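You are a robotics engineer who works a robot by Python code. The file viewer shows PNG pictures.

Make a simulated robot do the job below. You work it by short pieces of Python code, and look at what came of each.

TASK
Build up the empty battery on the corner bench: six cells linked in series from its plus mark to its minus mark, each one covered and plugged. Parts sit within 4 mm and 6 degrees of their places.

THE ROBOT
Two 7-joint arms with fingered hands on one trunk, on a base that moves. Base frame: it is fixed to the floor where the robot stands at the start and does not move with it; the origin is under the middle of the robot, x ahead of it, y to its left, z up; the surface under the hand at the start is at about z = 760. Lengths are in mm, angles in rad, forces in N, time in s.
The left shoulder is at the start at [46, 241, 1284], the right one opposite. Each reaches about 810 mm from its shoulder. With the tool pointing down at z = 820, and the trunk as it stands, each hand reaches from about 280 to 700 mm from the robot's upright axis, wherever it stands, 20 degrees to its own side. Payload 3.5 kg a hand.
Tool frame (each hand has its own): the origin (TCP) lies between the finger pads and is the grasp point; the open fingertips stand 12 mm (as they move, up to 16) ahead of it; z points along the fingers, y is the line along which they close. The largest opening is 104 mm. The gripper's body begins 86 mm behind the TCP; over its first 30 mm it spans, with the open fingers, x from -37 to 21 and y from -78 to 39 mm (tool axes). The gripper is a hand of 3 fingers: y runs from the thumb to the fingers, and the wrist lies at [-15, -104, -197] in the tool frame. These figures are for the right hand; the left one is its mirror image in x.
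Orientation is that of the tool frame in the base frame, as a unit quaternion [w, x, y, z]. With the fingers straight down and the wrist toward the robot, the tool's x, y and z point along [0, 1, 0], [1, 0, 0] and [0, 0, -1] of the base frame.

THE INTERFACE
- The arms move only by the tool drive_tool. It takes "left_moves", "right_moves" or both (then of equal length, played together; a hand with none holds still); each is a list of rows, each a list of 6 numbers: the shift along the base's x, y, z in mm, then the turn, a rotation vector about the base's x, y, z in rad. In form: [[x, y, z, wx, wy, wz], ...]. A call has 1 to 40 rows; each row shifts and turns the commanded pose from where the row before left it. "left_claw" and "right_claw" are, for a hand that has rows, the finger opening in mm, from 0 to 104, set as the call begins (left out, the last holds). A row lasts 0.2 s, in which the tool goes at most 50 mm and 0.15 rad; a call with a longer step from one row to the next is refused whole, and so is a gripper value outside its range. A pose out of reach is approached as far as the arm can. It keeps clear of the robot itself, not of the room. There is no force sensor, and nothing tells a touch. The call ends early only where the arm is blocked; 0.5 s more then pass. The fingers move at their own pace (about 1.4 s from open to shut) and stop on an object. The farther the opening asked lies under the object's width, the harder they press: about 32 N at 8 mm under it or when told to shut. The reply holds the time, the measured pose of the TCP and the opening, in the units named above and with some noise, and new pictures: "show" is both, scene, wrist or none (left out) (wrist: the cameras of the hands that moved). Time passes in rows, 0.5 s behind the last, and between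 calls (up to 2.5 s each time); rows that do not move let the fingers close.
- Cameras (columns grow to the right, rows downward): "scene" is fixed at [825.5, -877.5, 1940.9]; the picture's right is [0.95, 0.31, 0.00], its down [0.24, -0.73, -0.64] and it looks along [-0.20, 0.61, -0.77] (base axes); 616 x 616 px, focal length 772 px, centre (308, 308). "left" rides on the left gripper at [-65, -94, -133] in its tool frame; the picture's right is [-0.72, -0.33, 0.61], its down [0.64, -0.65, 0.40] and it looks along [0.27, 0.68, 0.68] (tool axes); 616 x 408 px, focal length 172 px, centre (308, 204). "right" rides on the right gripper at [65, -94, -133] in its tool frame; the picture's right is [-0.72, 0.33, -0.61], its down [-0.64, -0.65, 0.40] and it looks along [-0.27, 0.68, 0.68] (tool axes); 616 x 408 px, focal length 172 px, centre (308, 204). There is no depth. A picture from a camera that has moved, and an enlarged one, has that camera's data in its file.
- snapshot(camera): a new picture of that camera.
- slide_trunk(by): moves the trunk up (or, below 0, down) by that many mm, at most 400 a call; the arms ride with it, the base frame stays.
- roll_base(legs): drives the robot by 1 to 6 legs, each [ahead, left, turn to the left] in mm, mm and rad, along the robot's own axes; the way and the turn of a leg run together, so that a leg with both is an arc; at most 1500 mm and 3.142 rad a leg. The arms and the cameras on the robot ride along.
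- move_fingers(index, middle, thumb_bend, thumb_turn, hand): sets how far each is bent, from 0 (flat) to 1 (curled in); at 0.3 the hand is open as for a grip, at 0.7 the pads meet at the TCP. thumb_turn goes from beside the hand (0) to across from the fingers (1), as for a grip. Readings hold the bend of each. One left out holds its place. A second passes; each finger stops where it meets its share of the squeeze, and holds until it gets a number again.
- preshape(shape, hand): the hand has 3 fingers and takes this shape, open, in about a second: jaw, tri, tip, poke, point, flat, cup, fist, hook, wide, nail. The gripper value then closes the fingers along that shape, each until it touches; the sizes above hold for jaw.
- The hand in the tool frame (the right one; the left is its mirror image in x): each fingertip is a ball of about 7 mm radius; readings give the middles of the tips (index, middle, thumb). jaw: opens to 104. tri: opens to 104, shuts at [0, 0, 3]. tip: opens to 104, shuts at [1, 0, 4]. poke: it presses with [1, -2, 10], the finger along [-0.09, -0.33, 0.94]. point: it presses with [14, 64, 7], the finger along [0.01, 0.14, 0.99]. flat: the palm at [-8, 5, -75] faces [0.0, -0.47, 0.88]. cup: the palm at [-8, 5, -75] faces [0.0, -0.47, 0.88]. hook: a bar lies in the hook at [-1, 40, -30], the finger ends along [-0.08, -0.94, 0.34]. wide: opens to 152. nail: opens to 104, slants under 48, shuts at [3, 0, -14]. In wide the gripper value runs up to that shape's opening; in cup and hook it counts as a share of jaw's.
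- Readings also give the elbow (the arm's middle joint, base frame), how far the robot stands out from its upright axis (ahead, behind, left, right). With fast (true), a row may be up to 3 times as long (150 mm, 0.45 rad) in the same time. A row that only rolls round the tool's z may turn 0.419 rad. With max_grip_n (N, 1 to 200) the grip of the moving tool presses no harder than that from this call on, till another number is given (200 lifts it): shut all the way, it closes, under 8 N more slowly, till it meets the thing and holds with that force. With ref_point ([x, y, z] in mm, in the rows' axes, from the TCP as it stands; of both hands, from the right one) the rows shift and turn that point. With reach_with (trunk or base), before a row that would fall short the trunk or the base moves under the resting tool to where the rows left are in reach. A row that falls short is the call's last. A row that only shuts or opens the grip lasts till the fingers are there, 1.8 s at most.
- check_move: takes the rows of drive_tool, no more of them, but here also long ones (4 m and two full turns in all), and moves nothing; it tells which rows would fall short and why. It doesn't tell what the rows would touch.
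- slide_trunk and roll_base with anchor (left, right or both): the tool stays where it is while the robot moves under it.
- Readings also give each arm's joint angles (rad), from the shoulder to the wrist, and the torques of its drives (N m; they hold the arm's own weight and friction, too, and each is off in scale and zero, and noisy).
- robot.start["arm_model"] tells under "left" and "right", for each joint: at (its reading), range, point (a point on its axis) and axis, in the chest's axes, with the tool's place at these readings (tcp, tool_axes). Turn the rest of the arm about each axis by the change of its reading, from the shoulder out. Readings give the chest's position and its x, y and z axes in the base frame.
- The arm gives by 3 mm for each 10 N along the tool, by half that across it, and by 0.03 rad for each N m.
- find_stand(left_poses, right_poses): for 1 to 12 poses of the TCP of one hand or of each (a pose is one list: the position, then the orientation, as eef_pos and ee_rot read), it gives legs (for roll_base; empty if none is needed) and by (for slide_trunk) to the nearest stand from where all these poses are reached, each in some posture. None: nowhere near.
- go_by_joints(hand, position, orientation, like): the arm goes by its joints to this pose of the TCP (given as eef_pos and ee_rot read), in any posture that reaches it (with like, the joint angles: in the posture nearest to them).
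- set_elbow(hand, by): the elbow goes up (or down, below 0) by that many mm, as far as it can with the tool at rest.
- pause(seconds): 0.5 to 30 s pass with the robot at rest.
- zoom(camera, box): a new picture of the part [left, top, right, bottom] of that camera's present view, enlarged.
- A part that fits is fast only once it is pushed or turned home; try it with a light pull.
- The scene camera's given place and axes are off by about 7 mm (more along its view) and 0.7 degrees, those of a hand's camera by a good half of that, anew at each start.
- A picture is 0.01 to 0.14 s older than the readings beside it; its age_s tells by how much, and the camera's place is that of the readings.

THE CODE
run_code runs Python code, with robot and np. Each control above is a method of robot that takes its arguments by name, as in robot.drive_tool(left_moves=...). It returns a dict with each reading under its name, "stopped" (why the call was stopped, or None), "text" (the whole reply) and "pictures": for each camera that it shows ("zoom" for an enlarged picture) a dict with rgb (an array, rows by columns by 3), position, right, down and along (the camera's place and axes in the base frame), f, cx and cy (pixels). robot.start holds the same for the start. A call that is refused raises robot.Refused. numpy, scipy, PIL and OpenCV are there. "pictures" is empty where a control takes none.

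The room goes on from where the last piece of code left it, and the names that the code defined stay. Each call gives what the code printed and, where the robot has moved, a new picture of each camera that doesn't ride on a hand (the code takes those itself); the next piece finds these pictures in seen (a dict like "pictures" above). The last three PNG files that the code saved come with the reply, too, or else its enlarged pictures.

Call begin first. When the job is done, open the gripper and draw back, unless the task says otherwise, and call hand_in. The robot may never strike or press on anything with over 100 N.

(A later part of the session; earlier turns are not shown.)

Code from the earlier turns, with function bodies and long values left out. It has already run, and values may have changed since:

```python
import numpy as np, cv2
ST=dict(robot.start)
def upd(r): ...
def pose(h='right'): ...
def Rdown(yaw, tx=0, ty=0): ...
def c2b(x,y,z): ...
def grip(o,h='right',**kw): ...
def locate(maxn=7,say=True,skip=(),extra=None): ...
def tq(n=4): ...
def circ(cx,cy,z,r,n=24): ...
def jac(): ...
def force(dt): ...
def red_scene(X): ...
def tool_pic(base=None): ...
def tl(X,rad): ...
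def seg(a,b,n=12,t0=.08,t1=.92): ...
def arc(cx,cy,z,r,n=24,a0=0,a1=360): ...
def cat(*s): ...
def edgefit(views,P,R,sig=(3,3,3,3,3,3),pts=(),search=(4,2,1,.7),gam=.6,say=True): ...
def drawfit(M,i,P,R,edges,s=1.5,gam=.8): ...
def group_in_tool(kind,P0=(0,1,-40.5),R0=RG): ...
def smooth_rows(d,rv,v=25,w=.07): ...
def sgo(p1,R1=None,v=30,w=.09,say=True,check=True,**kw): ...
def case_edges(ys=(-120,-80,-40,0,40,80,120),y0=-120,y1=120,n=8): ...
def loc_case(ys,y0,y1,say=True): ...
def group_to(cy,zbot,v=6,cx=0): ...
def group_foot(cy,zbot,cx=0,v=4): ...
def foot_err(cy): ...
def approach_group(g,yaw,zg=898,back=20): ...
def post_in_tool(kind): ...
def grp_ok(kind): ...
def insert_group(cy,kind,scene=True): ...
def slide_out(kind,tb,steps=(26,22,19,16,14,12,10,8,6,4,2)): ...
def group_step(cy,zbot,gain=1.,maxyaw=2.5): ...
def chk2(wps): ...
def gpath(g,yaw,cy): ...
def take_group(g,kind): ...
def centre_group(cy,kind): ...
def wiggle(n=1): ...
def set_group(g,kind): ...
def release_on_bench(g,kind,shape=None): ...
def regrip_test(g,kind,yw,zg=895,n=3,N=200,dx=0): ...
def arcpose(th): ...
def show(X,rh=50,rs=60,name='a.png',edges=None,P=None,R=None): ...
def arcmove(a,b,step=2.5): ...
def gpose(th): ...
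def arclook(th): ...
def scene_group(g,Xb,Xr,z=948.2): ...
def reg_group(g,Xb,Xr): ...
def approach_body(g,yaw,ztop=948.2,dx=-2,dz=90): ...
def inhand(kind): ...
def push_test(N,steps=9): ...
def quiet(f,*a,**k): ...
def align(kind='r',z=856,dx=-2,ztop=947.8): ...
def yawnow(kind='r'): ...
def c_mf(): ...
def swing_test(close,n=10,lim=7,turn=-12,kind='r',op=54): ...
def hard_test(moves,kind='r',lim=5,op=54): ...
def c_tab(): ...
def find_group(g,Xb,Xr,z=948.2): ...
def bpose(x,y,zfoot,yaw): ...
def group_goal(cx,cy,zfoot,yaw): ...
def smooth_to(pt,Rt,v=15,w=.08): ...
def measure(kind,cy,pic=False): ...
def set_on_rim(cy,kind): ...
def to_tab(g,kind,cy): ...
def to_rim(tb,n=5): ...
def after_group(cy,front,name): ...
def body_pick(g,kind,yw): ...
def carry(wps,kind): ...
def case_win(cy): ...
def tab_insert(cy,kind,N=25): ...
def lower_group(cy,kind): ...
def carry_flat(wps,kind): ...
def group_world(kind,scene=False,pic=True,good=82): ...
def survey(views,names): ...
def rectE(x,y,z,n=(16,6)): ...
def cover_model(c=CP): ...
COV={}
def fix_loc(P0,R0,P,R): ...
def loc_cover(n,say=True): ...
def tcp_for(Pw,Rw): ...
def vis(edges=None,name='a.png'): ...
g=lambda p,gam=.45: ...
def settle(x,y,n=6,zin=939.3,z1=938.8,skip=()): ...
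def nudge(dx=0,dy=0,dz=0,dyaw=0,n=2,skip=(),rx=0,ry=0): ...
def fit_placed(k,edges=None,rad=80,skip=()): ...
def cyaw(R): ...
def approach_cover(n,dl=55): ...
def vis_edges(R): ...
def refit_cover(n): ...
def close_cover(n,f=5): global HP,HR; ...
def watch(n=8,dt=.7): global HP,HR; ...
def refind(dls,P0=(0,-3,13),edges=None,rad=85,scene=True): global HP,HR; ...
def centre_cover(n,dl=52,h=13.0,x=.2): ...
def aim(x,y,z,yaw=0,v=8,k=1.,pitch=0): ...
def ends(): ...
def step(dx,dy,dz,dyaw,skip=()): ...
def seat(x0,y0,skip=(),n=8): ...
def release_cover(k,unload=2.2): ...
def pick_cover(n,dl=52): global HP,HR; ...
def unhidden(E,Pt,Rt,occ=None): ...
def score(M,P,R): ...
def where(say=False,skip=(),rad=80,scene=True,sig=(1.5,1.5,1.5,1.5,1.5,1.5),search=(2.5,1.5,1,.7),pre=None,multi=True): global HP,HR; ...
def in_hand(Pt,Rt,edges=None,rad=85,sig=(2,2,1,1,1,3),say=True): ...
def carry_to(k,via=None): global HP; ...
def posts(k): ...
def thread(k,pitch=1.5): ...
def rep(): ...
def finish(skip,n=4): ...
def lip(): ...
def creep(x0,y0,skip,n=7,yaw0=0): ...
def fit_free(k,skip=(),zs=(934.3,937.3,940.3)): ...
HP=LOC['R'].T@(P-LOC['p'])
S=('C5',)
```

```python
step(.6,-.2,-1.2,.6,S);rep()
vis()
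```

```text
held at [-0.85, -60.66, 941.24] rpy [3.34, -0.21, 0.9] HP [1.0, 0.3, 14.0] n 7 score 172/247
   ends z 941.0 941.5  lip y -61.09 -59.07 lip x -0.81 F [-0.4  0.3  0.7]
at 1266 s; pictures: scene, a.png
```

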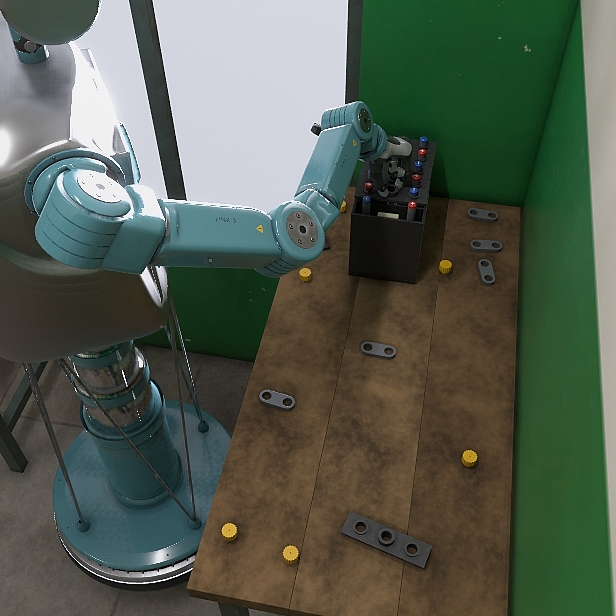

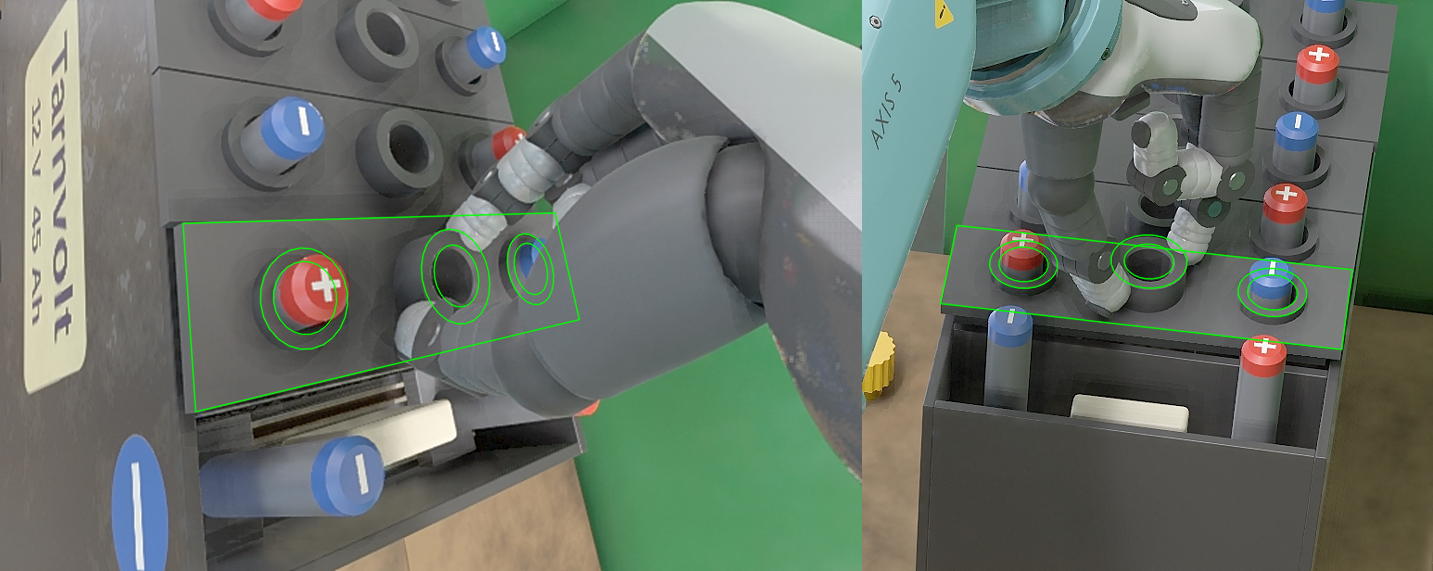

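```python
nudge(0,.5,.3,-.3,skip=S,rx=-3,ry=-1,n=3);rep()
vis()
```

```text
held at [-0.77, -60.48, 941.37] rpy [1.5, 1.14, 1.12] HP [1.5, 0.1, 13.8] n 7 score 160/250
   ends z 942.6 940.1  lip y -61.48 -58.97 lip x -0.97 F [-2.5  0.   0.4]
at 1268 s; pictures: scene, a.png
```

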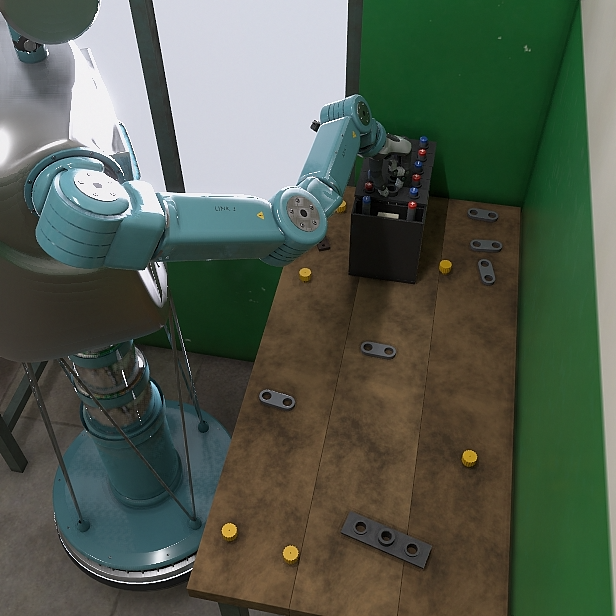

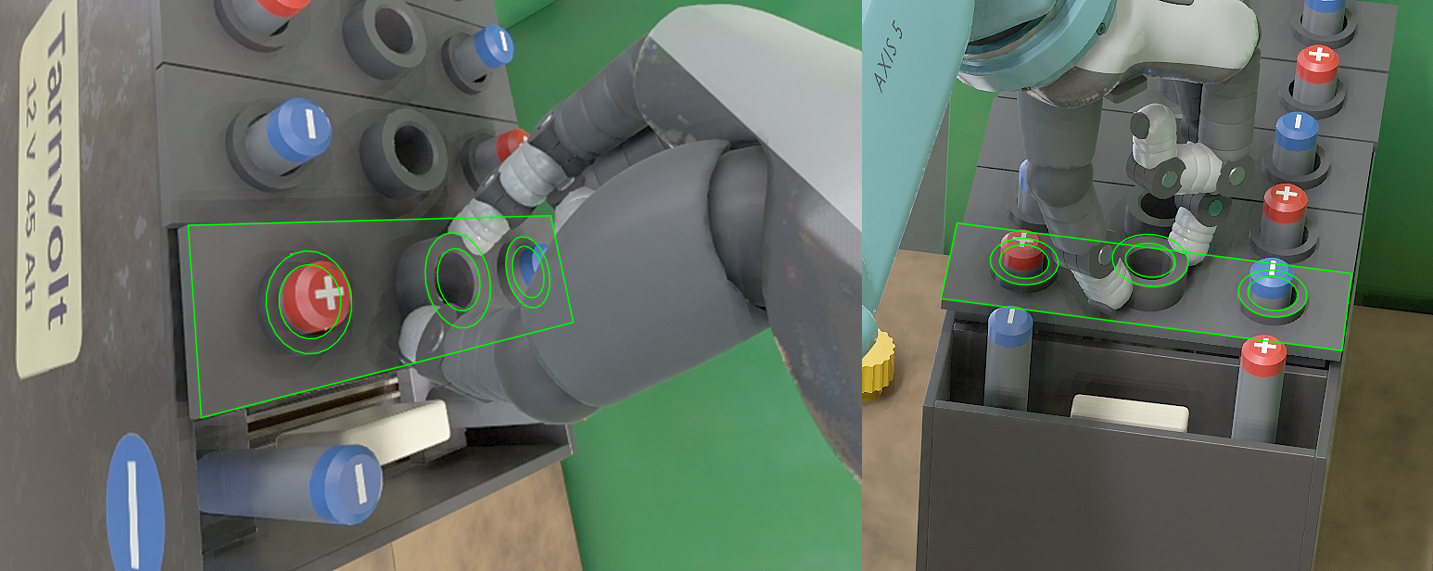

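```python
nudge(-2,0,2,0,skip=S,n=3);rep()
aim(-1.5,-60.2,944.5,yaw=.4,pitch=-2.5,v=1.5);where(skip=S);rep()
vis()
```

```text
held at [-1.25, -61.07, 942.79] rpy [0.79, 0.38, 1.01] HP [0.8, 0.5, 13.8] n 7 score 171/256
   ends z 943.2 942.4  lip y -62.06 -59.80 lip x -1.31 F [-0.4  0.5  0. ]
  held at [-1.7, -60.51, 944.59] rpy [-1.3, -3.59, 0.74] HP [0.5, 0.4, 13.9] n 7 score 170/254
   ends z 940.6 948.6  lip y -61.57 -59.91 lip x -1.07 F [-0.6  0.7  0.2]
at 1271 s; pictures: scene, a.png
```

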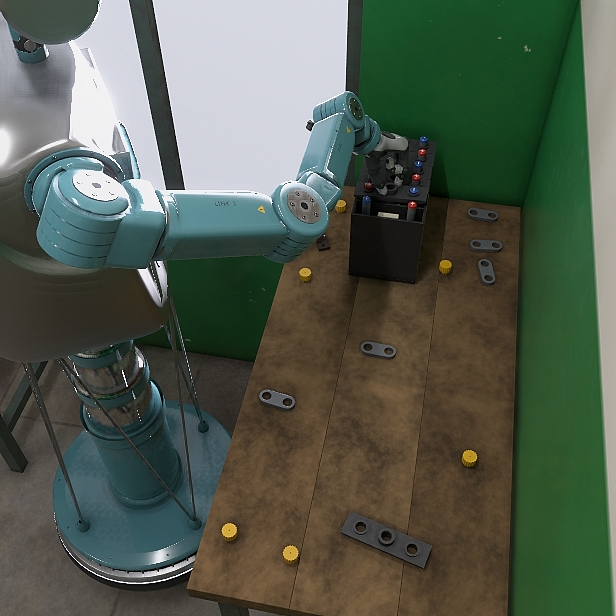

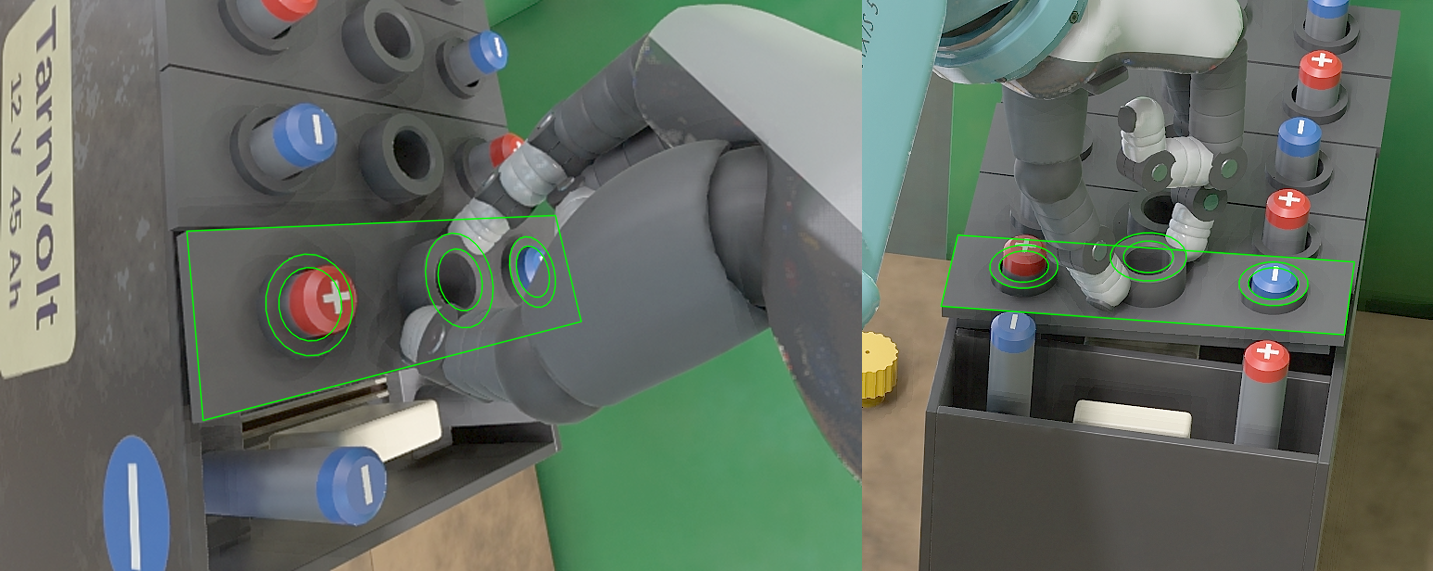

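```python
for i in range(3):
    lx,yf,yb,zf,zb,yw=lip()
    if zf<939.5: break
    step(np.clip(-.75-lx,-.4,.4),np.clip((-60.45-yf)*.6,-.6,.6),-.4,np.clip(.35-yw,-.5,.5),S);rep()
vis()
```

```text
held at [-2.21, -59.69, 944.31] rpy [-1.01, -3.41, 0.2] HP [0.8, 0.1, 13.8] n 7 score 174/249
   ends z 940.5 948.1  lip y -60.08 -59.64 lip x -1.61 F [-1.  -0.2  0.8]
  held at [-2.18, -59.7, 944.16] rpy [-0.86, -3.23, 0.15] HP [0.8, 0.2, 13.8] n 7 score 171/250
   ends z 940.6 947.8  lip y -60.02 -59.68 lip x -1.62 F [-1.1 -0.2  1. ]
  held at [-2.19, -60.12, 943.77] rpy [-0.28, -3.26, -0.21] HP [1.0, 0.5, 13.9] n 7 score 167/251
   ends z 940.1 947.4  lip y -59.93 -60.41 lip x -1.62 F [-0.8  0.8 -0.1]
at 1275 s; pictures: scene, a.png
```

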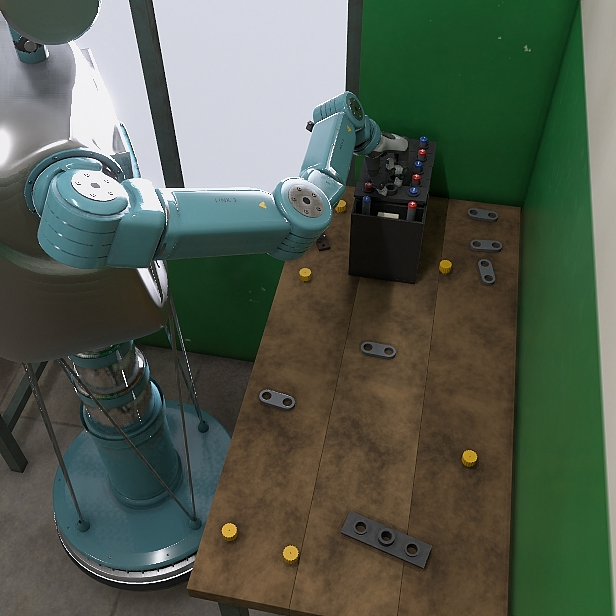

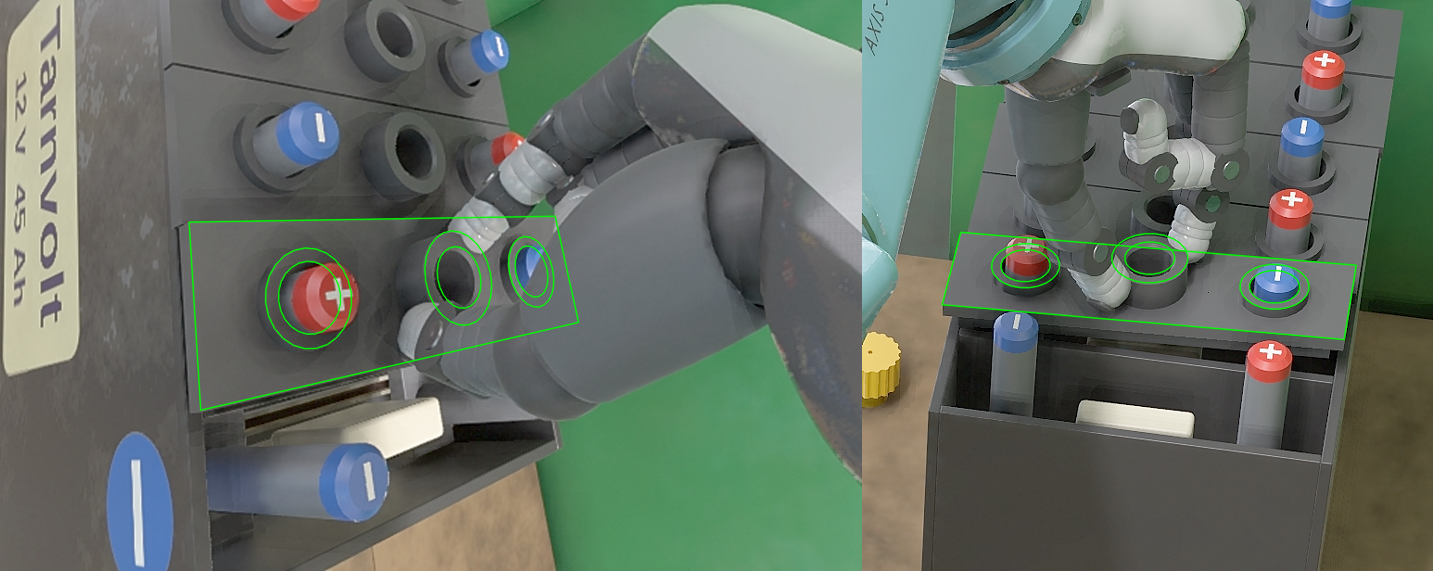

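```python
def front_in(x0,y0,yaw0,skip,n=12,xw=(-.95,.7)):
    for i in range(n):
        lx,yf,yb,zf,zb,yw=lip();roll=ends()[1][0];low=zf-17*abs(np.sin(np.radians(roll)))
        print('     lip',np.round(lip(),2).tolist())
        if zf+17*abs(np.sin(np.radians(roll)))<939.7: return True
        ok=xw[0]<lx-17*abs(np.sin(np.radians(yw)))<xw[1] and abs(yf-y0)<.72
        if ok: nudge(0,0,min(-1,938.8-zf),0,skip=skip);continue
        if low<940.6: nudge(0,0,1.3,0,skip=skip);continue
        dyaw=np.clip(yaw0-yw,-1,1)*.8
        nudge(np.clip(x0-lx,-.7,.7)*.8,np.clip(y0-(yf+yb)/2,-.8,.8)*.8,np.clip(941.3-low,-1,.5),dyaw,skip=skip,n=1)
    return False
print(front_in(-.75,-60.05,.35,S));rep();vis()
```

```text
lip [-1.62, -59.93, -60.41, 940.13, 947.4, -0.21]
  held at [-2.09, -60.43, 944.32] rpy [-0.47, -3.02, 0.01] HP [1.0, 0.4, 14.1] n 7 score 169/250
     lip [-1.56, -60.52, -60.5, 940.94, 947.69, 0.01]
  held at [-1.46, -59.84, 945.17] rpy [-0.68, -4.02, 1.91] HP [1.0, -0.2, 13.9] n 7 score 176/252
     lip [-0.76, -62.09, -57.83, 940.68, 949.65, 1.91]
  held at [-1.53, -59.72, 946.86] rpy [-0.81, -4.34, 2.08] HP [0.8, -0.3, 13.8] n 7 score 177/253
     lip [-0.78, -62.19, -57.54, 942.02, 951.71, 2.08]
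  held at [-1.42, -59.48, 946.4] rpy [-0.64, -3.79, 0.63] HP [1.3, 0.0, 14.0] n 7 score 174/252
     lip [-0.76, -60.29, -58.9, 942.17, 950.63, 0.63]
  held at [-1.47, -59.45, 942.79] rpy [0.73, -2.3, 0.62] HP [1.5, 0.1, 14.1] n 7 score 166/254
     lip [-1.07, -60.01, -58.63, 940.22, 945.36, 0.62]
  held at [-1.71, -59.51, 943.38] rpy [0.35, -2.95, 0.37] HP [1.4, 0.2, 14.1] n 7 score 177/256
     lip [-1.2, -59.86, -59.03, 940.09, 946.67, 0.37]
  held at [-1.51, -59.74, 944.8] rpy [-0.62, -4.28, 0.18] HP [1.2, 0.2, 14.2] n 7 score 184/255
     lip [-0.76, -60.05, -59.65, 940.03, 949.58, 0.18]
  held at [-1.36, -59.85, 943.91] rpy [-0.56, -3.76, 0.17] HP [1.3, 0.1, 14.2] n 7 score 169/253
     lip [-0.7, -60.13, -59.76, 939.71, 948.1, 0.17]
  held at [-1.35, -59.78, 943.69] rpy [-0.61, -3.84, 0.19] HP [1.3, 0.1, 14.2] n 7 score 172/254
     lip [-0.68, -60.1, -59.68, 939.41, 947.98, 0.19]
True
   ends z 939.4 948.0  lip y -60.10 -59.68 lip x -0.68 F [-1.1 -0.2  0.9]
at 1281 s; pictures: scene, a.png
```

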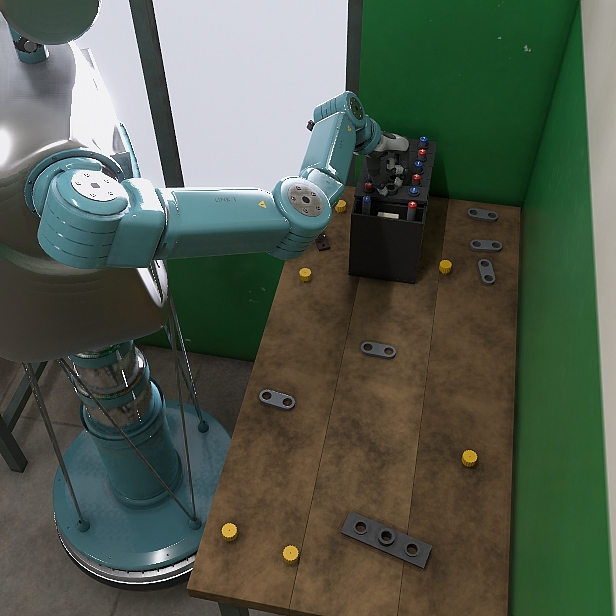

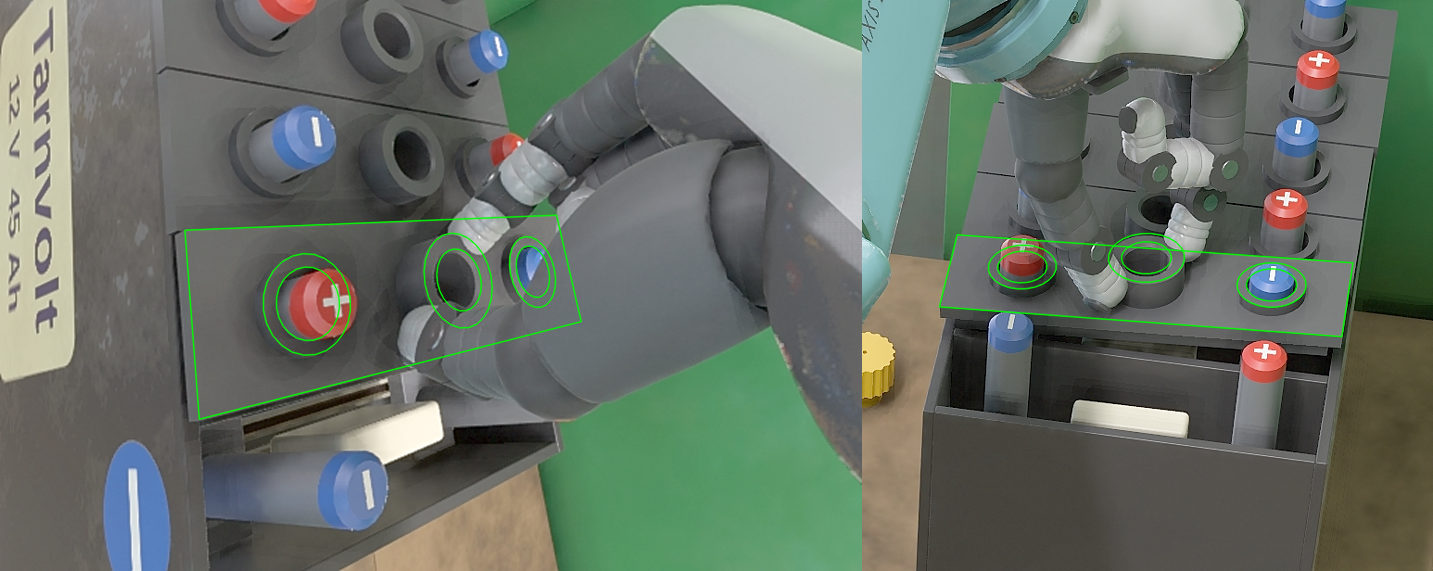

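```python
nudge(0,0,-1.5,0,skip=S);rep()
for i in range(4):
    lx,yf,yb,zf,zb,yw=lip()
    if zf>939.6 or zb<939.2: break
    nudge(-.2,np.clip((-60-yb)*.5,-.4,.4),-2,np.clip(-yw,-1,1)*.5,skip=S,ry=.7);rep()
vis()
```

```text
held at [-1.14, -59.94, 942.12] rpy [0.02, -2.97, 0.09] HP [1.4, 0.1, 14.2] n 7 score 151/254
   ends z 938.8 945.4  lip y -60.03 -59.83 lip x -0.63 F [-0.4 -0.2  0.5]
  held at [-0.95, -60.02, 940.25] rpy [0.48, -2.18, 0.07] HP [1.4, 0.4, 14.3] n 7 score 183/255
   ends z 937.8 942.7  lip y -60.02 -59.86 lip x -0.57 F [-0.1  0.   0.7]
  held at [-0.64, -60.03, 937.85] rpy [1.01, -0.5, 0.25] HP [1.1, 0.7, 14.3] n 7 score 167/255
   ends z 937.3 938.4  lip y -60.13 -59.58 lip x -0.55 F [ 0.8 -0.6  1.1]
at 1284 s; pictures: scene, a.png
```

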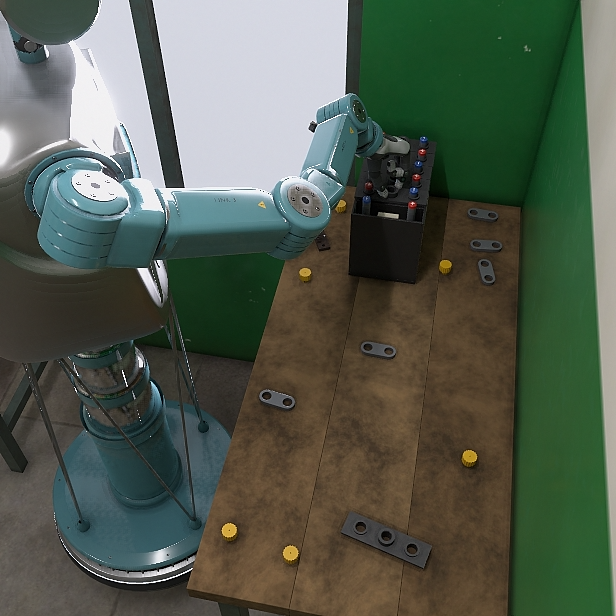

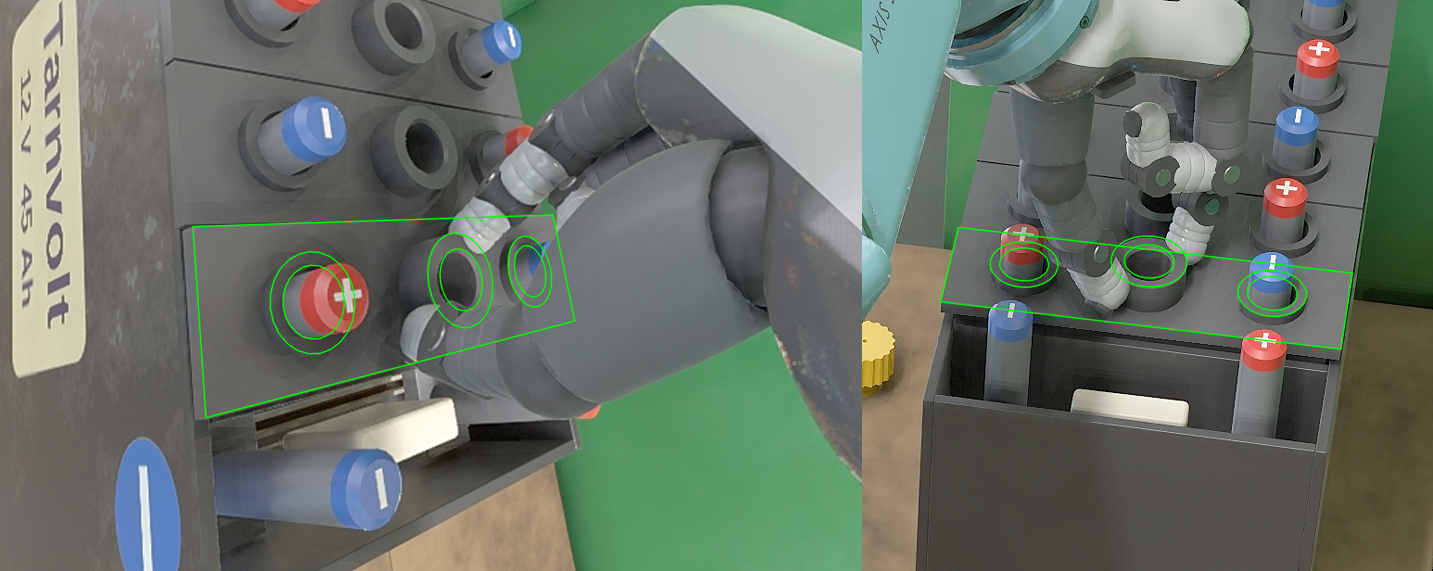

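```python
finish(S)
if ends()[0][2]<934.7:
    release_cover(5,2);locate()
```

```text
held at [-0.76, -59.62, 935.45] rpy [-0.2, -1.2, 0.22] HP [0.5, 0.8, 14.2] n 7 score 179/256
[ 0.2 -0.7  1.5]
  held at [-0.67, -59.85, 934.12] rpy [-0.06, -0.13, 0.06] HP [0.7, 0.9, 14.4] n 7 score 173/254
[2.  0.3 1.8]
open 30.9 [[0.3, 23.5, 4.2], [-7.8, -4.2, -48.9], [0.3, -23.0, 2.9]] [0.57, 0.94, 0.58, 1.0]
at [  -1.9  -85.2 1006.8] err [-1.8 -0.4  1.8] open 31.0 elbow [ -86. -432. 1190.]
fit x [-0.02, 0.02, 0.12, 0.12, -0.04, 0.04] inliers 239/328 med 0.15
5 at [-0.69, -59.83, 934.24] rpy [0.06, -0.17, 0.1]
loc [  -2.2  -85.8 1006.7] vs reading [-0.3 -0.7 -0.1] marks C6b:0.2 C5r:0.1 C4b:0.4 C3r:0.2 C6r:1.7 C5b:0.0 C2b:0.2
at 1292 s; pictures: scene, a.png
```

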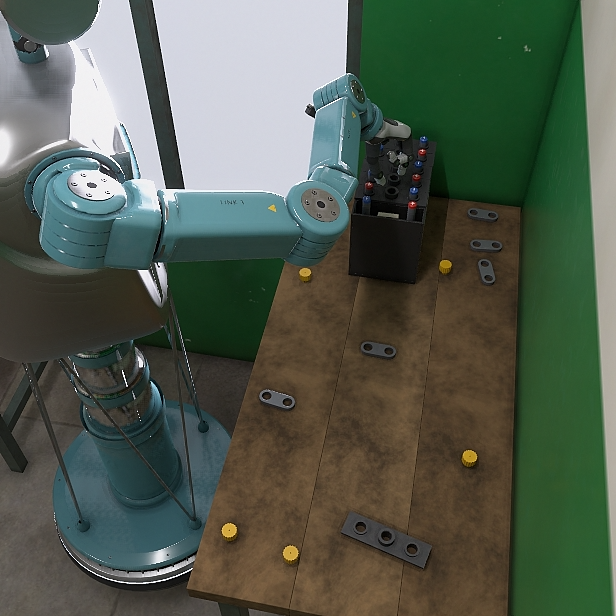

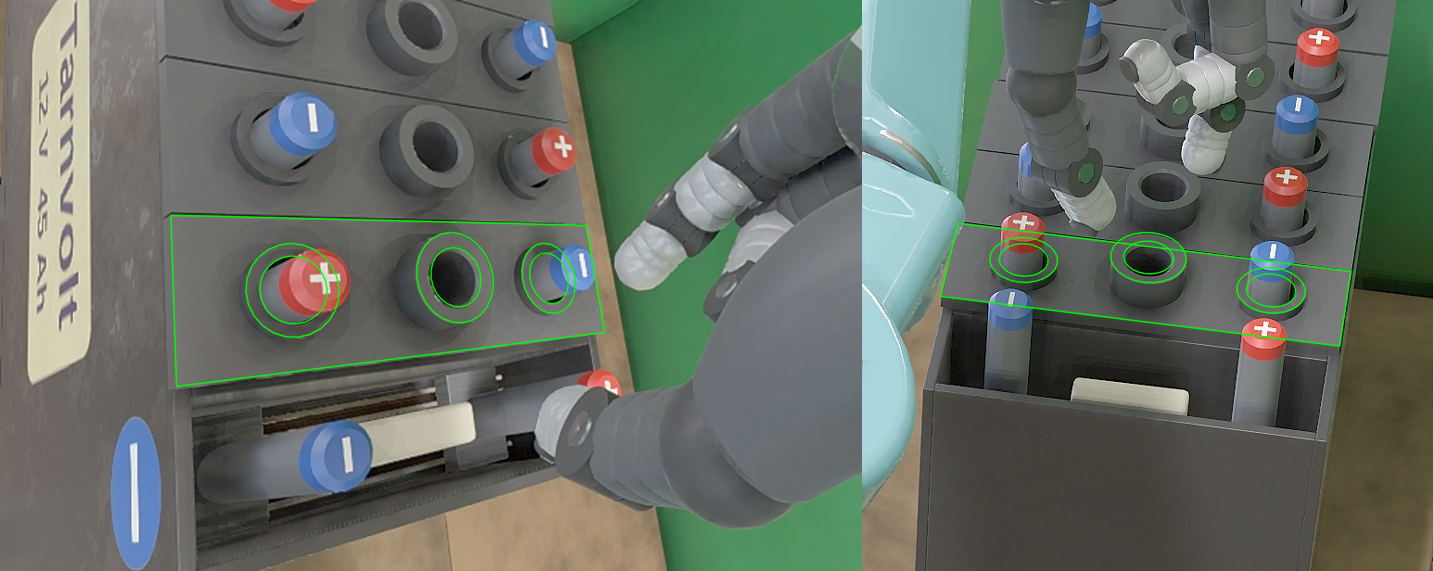

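```python
grip(39)
P,R=COV['F'];Rg=Rdown(cyaw(R)+52)
sgo(c2b(20,-380,1000),Rg,v=45)
if ST['right_elbow'][2]>1110: upd(robot.set_elbow(hand='right',by=float(1080-ST['right_elbow'][2])))
print(ST['right_joint angles'])
chk2([(P+[0,0,120],Rg),(P+[0,0,12],Rg)])
sgo(P+[0,0,120],Rg,v=40)
print(ST['right_joint angles'])
pick_cover('F');where();vis();print(ST['right_joint angles'])
```

```text
open 38.7 [[-0.5, 26.2, 4.2], [-7.2, -3.9, -47.7], [0.3, -26.7, 3.4]] [0.54, 0.93, 0.55, 1.0]
at [  19.7 -379.8  999.4] err [-0.3  0.2 -0.6] open 38.9 elbow [ -81. -736. 1214.]
[0.349, 0.731, -0.318, 2.196, 0.557, -1.511, 0.545]
4 every row is in reach
at [  85.  -675.3  890.3] err [ 0.6 -1.3 -0.2] open 38.9 elbow [-244. -839. 1156.]
[-0.572, 0.995, 0.442, 1.67, 1.295, -0.745, -0.351]
at [  84.  -672.4  825.3] err [-0.7  1.4 -0.2] open 38.9 elbow [-240. -817. 1126.]
fit x [0.77, 0.25, 0.13, 0.01, 0.03, 0.06] inliers 138/164 med 0.10
loc [  83.8 -672.7  824.9] rel cover [-0.9  1.1 54.4] vs reading [-0.2 -0.3 -0.4]
fit x [0.44, -0.01, 0.47, 0.01, 0.01, -0.02] inliers 122/164 med 0.10
loc [  84.9 -673.6  797.3] rel cover [ 0.3  0.3 26.8] vs reading [0.5 0.3 0.3]
cover in tool [ 0.8  0.8 12.6] delta 52.16712842660306
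open 31.6 [[0.2, 24.1, 3.8], [-8.9, -3.6, -47.6], [0.3, -24.9, 3.0]] [0.56, 0.94, 0.57, 1.0]
open 25.8 [[1.1, 17.9, 4.4], [-8.4, -2.9, -54.5], [-0.3, -19.1, 3.3]] [0.61, 0.98, 0.6, 1.0]
open 24.4 [[-0.9, 16.8, 4.5], [-9.4, -2.7, -56.9], [0.2, -19.0, 2.2]] [0.62, 0.99, 0.61, 1.0]
open 24.5 [[-0.9, 16.8, 4.5], [-8.7, -1.7, -57.6], [-0.4, -18.7, 2.5]] [0.62, 1.0, 0.6, 1.0]
[ 1.2 -0.7 12.9] [0.4 0.9 5.2] 24.5 [[-0.9, 16.8, 4.5], [-8.7, -1.7, -57.6], [-0.4, -18.7, 2.5]]
[ 1.  -0.7 12.9] [0.5 0.6 5. ] 24.5 [[-0.9, 16.8, 4.5], [-8.7, -1.7, -57.6], [-0.4, -18.7, 2.5]]
[ 1.2 -0.7 13.3] [0.  1.5 5.5] 24.5 [[-0.9, 16.8, 4.5], [-8.7, -1.7, -57.6], [-0.4, -18.7, 2.5]]
[ 1.1 -0.9 13. ] [-0.2  1.3  5.2] 24.5 [[-0.9, 16.8, 4.5], [-8.7, -1.7, -57.6], [-0.4, -18.7, 2.5]]
[ 1.1 -0.8 12.8] [-0.4  1.1  5.3] 24.5 [[-0.9, 16.8, 4.5], [-8.7, -1.7, -57.6], [-0.4, -18.7, 2.5]]
  held at [83.26, -674.51, 785.65] rpy [-0.21, 1.53, -11.27] HP [1.3, -1.5, 12.2] n 1 score 162/245
[-0.328, 0.881, 0.168, 1.384, 1.344, -0.621, -0.611]
at 1312 s; pictures: scene, a.png
```

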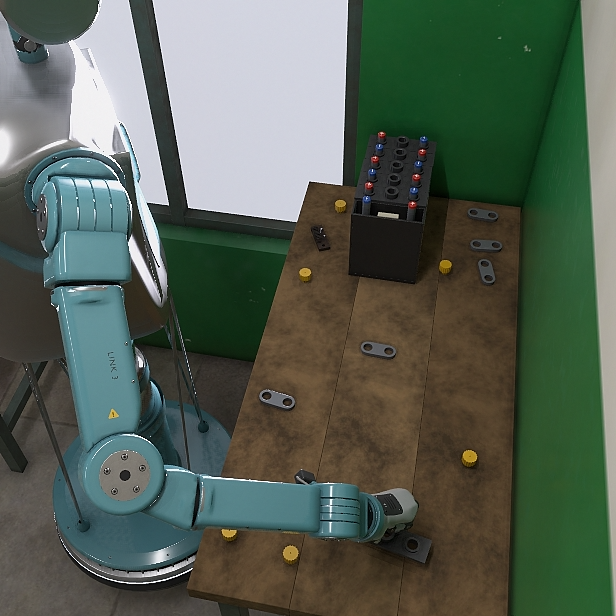

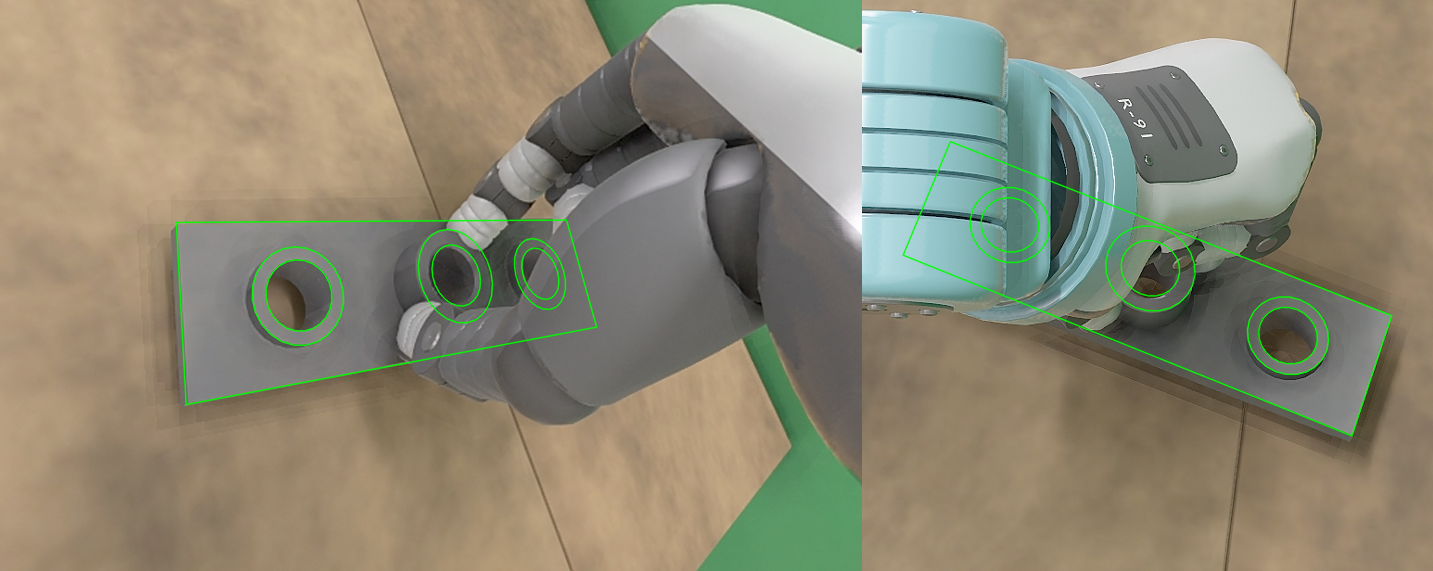

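```python
sgo(np.r_[pose()[0][:2],870],v=30)
sgo(c2b(20,-400,1000),v=35)
HP[2]=13
carry_to(6);print(ST['right_joint angles']);thread(6,pitch=-2.0)
S=('C6',)
aim(-0.3,-100,946,yaw=.3,pitch=-2.5,v=4,k=1);where(skip=S)
t0=tq(2)
print(front_in(-.2,-100.0,.3,S));rep();vis()
```

```text
at [  84.5 -674.4  870.6] err [-0.4 -0.4  0.6] open 24.5 elbow [-241. -836. 1152.]
at [  22.2 -398.5  998.5] err [ 2.   1.7 -1.5] open 24.5 elbow [-148. -718. 1093.]
at [  21.6 -399.6 1004.7] err [-0.5 -1.2 -0.3] open 22.0 elbow [-147. -717. 1090.]
at [   1.4 -100.6 1000. ] err [-0.1 -1.   2. ] open 21.1 elbow [-131. -446. 1111.]
[0.908, 0.045, -0.759, 1.379, 0.286, -1.384, 0.466]
  held at [-0.52, -101.13, 985.44] rpy [0.05, -1.63, -0.52] HP [1.0, -0.5, 14.3] n 7 score 201/245
  held at [-0.51, -101.18, 985.49] rpy [0.04, -1.68, -0.57] HP [1.0, -0.5, 14.2] n 7 score 196/245
  held at [0.23, -100.32, 973.59] rpy [-0.32, -1.81, 4.19] HP [0.2, -0.6, 14.1] n 7 score 192/245
  held at [0.66, -99.85, 968.99] rpy [0.08, -2.12, -1.12] HP [0.8, -0.6, 14.1] n 7 score 199/247
  held at [-0.51, -99.38, 958.51] rpy [0.16, -2.03, 0.75] HP [0.8, -0.5, 14.1] n 7 score 196/245
  held at [-0.45, -99.45, 946.28] rpy [0.14, -1.95, 0.37] HP [1.0, -0.6, 14.0] n 7 score 180/245
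     lip [-0.11, -99.83, -99.02, 944.11, 948.45, 0.37]
  held at [-0.75, -99.94, 941.07] rpy [0.16, -1.18, 0.55] HP [0.8, -0.6, 14.1] n 7 score 174/246
     lip [-0.54, -100.53, -99.3, 939.75, 942.39, 0.55]
  held at [-0.53, -99.91, 939.72] rpy [0.0, -0.12, 0.47] HP [0.9, -0.6, 13.9] n 7 score 176/246
     lip [-0.51, -100.43, -99.38, 939.59, 939.86, 0.47]
True
   ends z 939.6 939.9  lip y -100.43 -99.38 lip x -0.51 F [ 0.6 -0.3  0.5]
at 1328 s; pictures: scene, a.png
```

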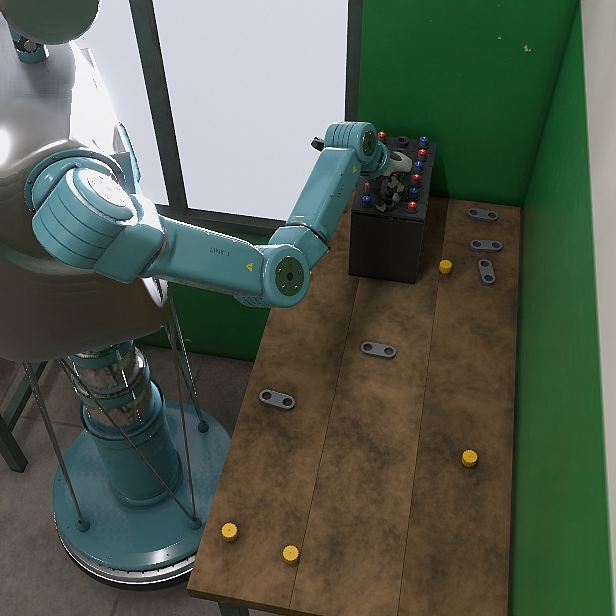

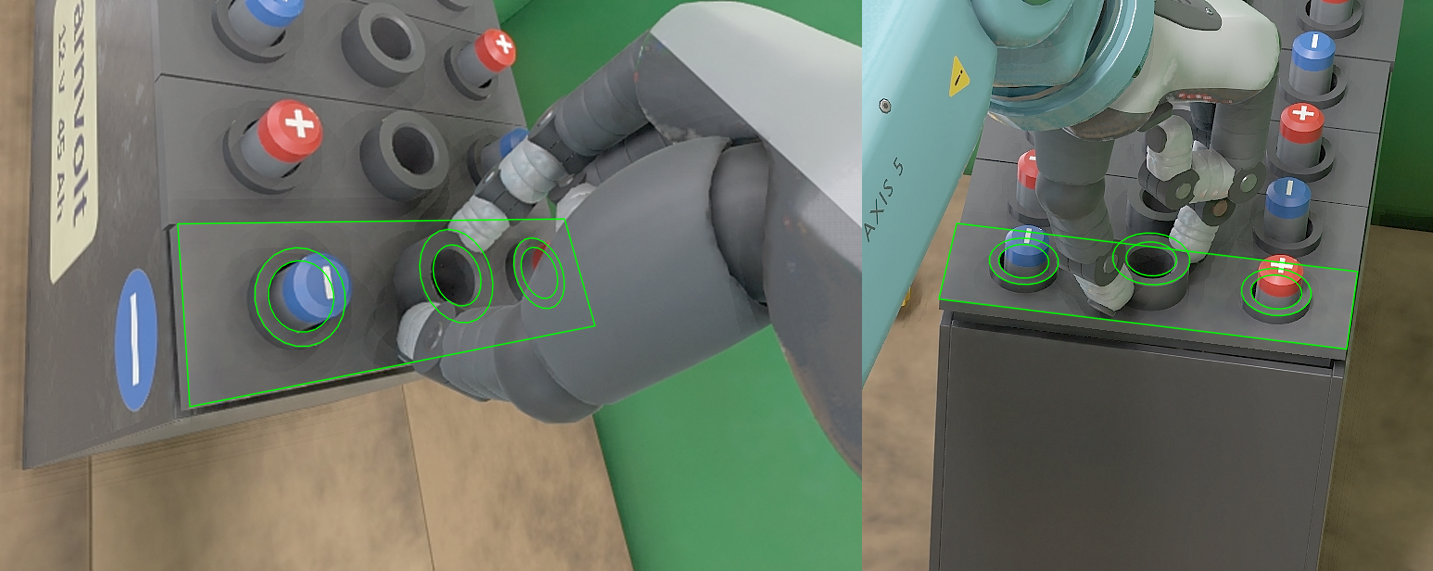

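```python
nudge(0,0,-1.5,0,skip=S);rep()
vis()
```

```text
held at [-0.71, -99.51, 938.25] rpy [1.68, 1.64, 0.43] HP [1.5, -0.6, 14.0] n 7 score 175/247
   ends z 940.1 936.4  lip y -99.69 -98.73 lip x -1.00 F [ 0.6 -0.2  0.2]
at 1329 s; pictures: scene, a.png
```

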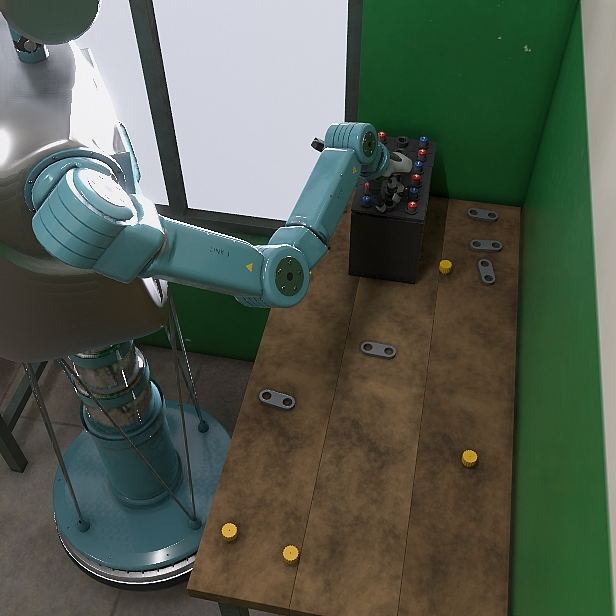

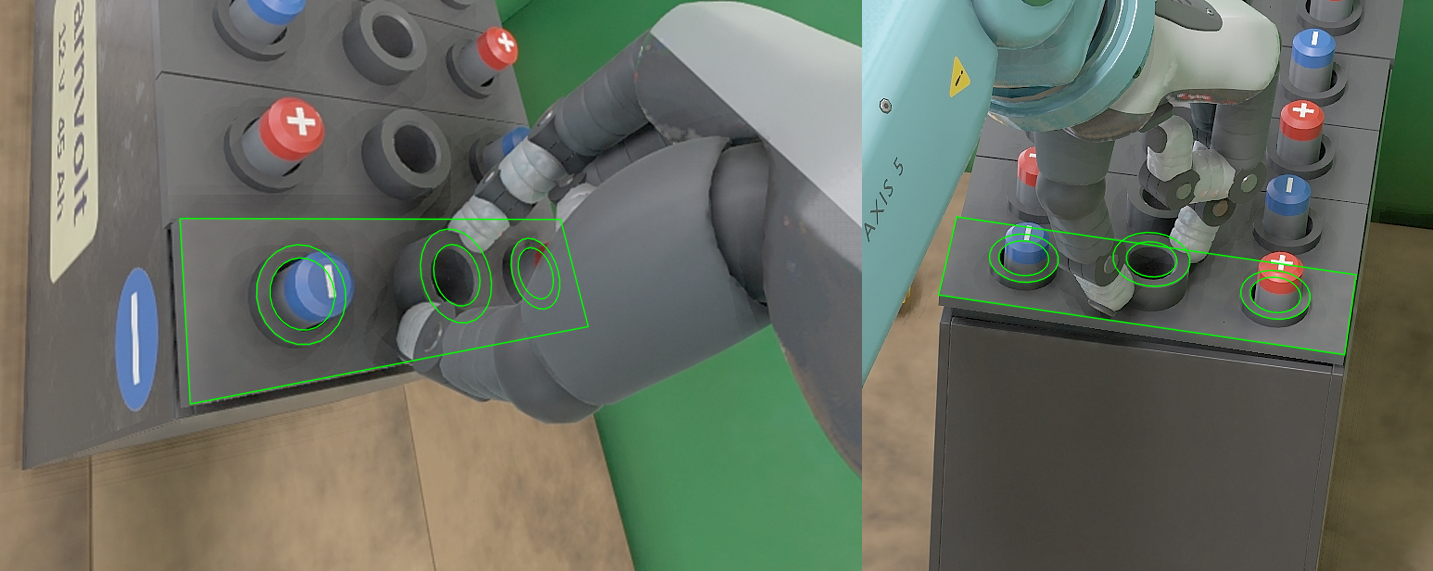

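```python
nudge(1.3,-.2,0,0,skip=S,ry=-1);rep()
nudge(0,0,-1,0,skip=S);rep()
vis()
```

```text
held at [0.61, -99.63, 937.41] rpy [0.61, -1.76, 0.32] HP [1.3, -0.7, 14.0] n 7 score 161/249
   ends z 935.4 939.4  lip y -99.88 -99.17 lip x 0.91 F [ 0.   0.2 -0.2]
  held at [0.4, -100.15, 937.93] rpy [2.9, -1.32, 0.49] HP [1.3, -1.3, 13.8] n 7 score 171/248
   ends z 936.4 939.4  lip y -100.19 -99.10 lip x 0.63 F [ 0.1  0.3 -0.3]
at 1331 s; pictures: scene, a.png
```

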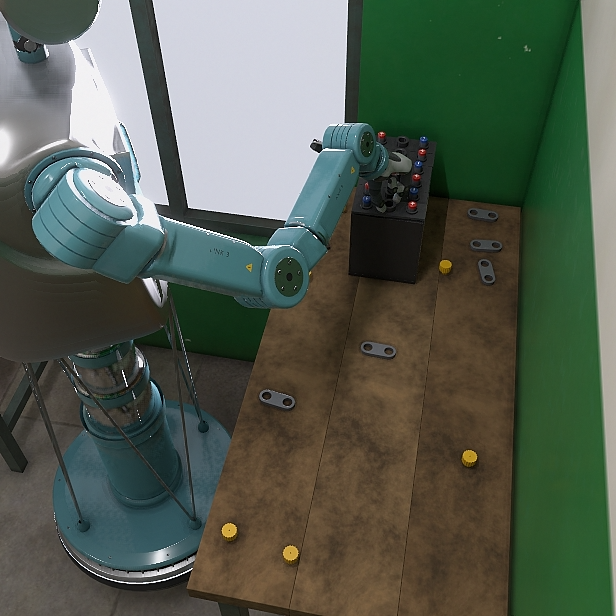

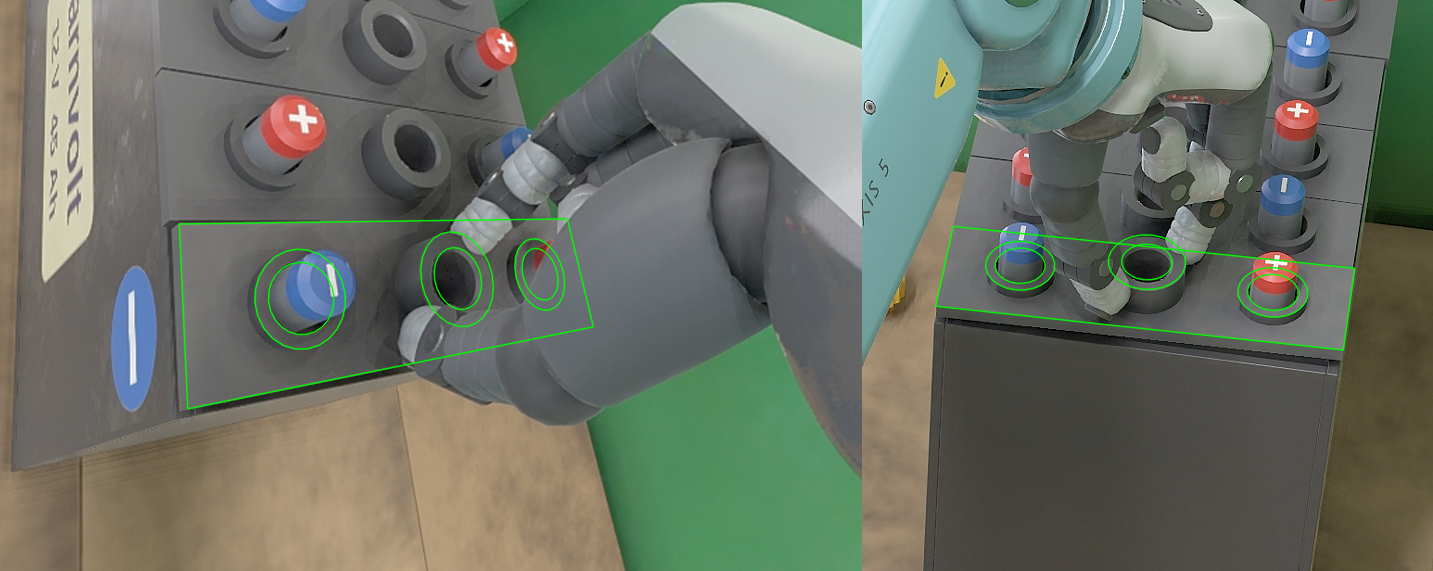

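```python
nudge(-.6,-.3,-.8,-.3,skip=S);rep()
if max(ends()[2:4])<939.0: finish(S)
vis()
```

```text
held at [-0.42, -99.99, 936.63] rpy [3.19, -1.2, 0.57] HP [1.3, -1.1, 13.8] n 7 score 188/247
   ends z 935.3 938.0  lip y -100.07 -98.80 lip x -0.21 F [ 0.4  0.8 -0. ]
  held at [-0.34, -99.98, 934.97] rpy [3.39, -0.12, 0.54] HP [1.4, -1.1, 13.8] n 7 score 171/248
[ 0.4 -0.   0.2]
  held at [-0.29, -99.94, 934.23] rpy [1.47, -0.16, 0.34] HP [1.4, -1.0, 13.8] n 7 score 169/248
[-0.2 -0.4  3.6]
at 1334 s; pictures: scene, a.png
```

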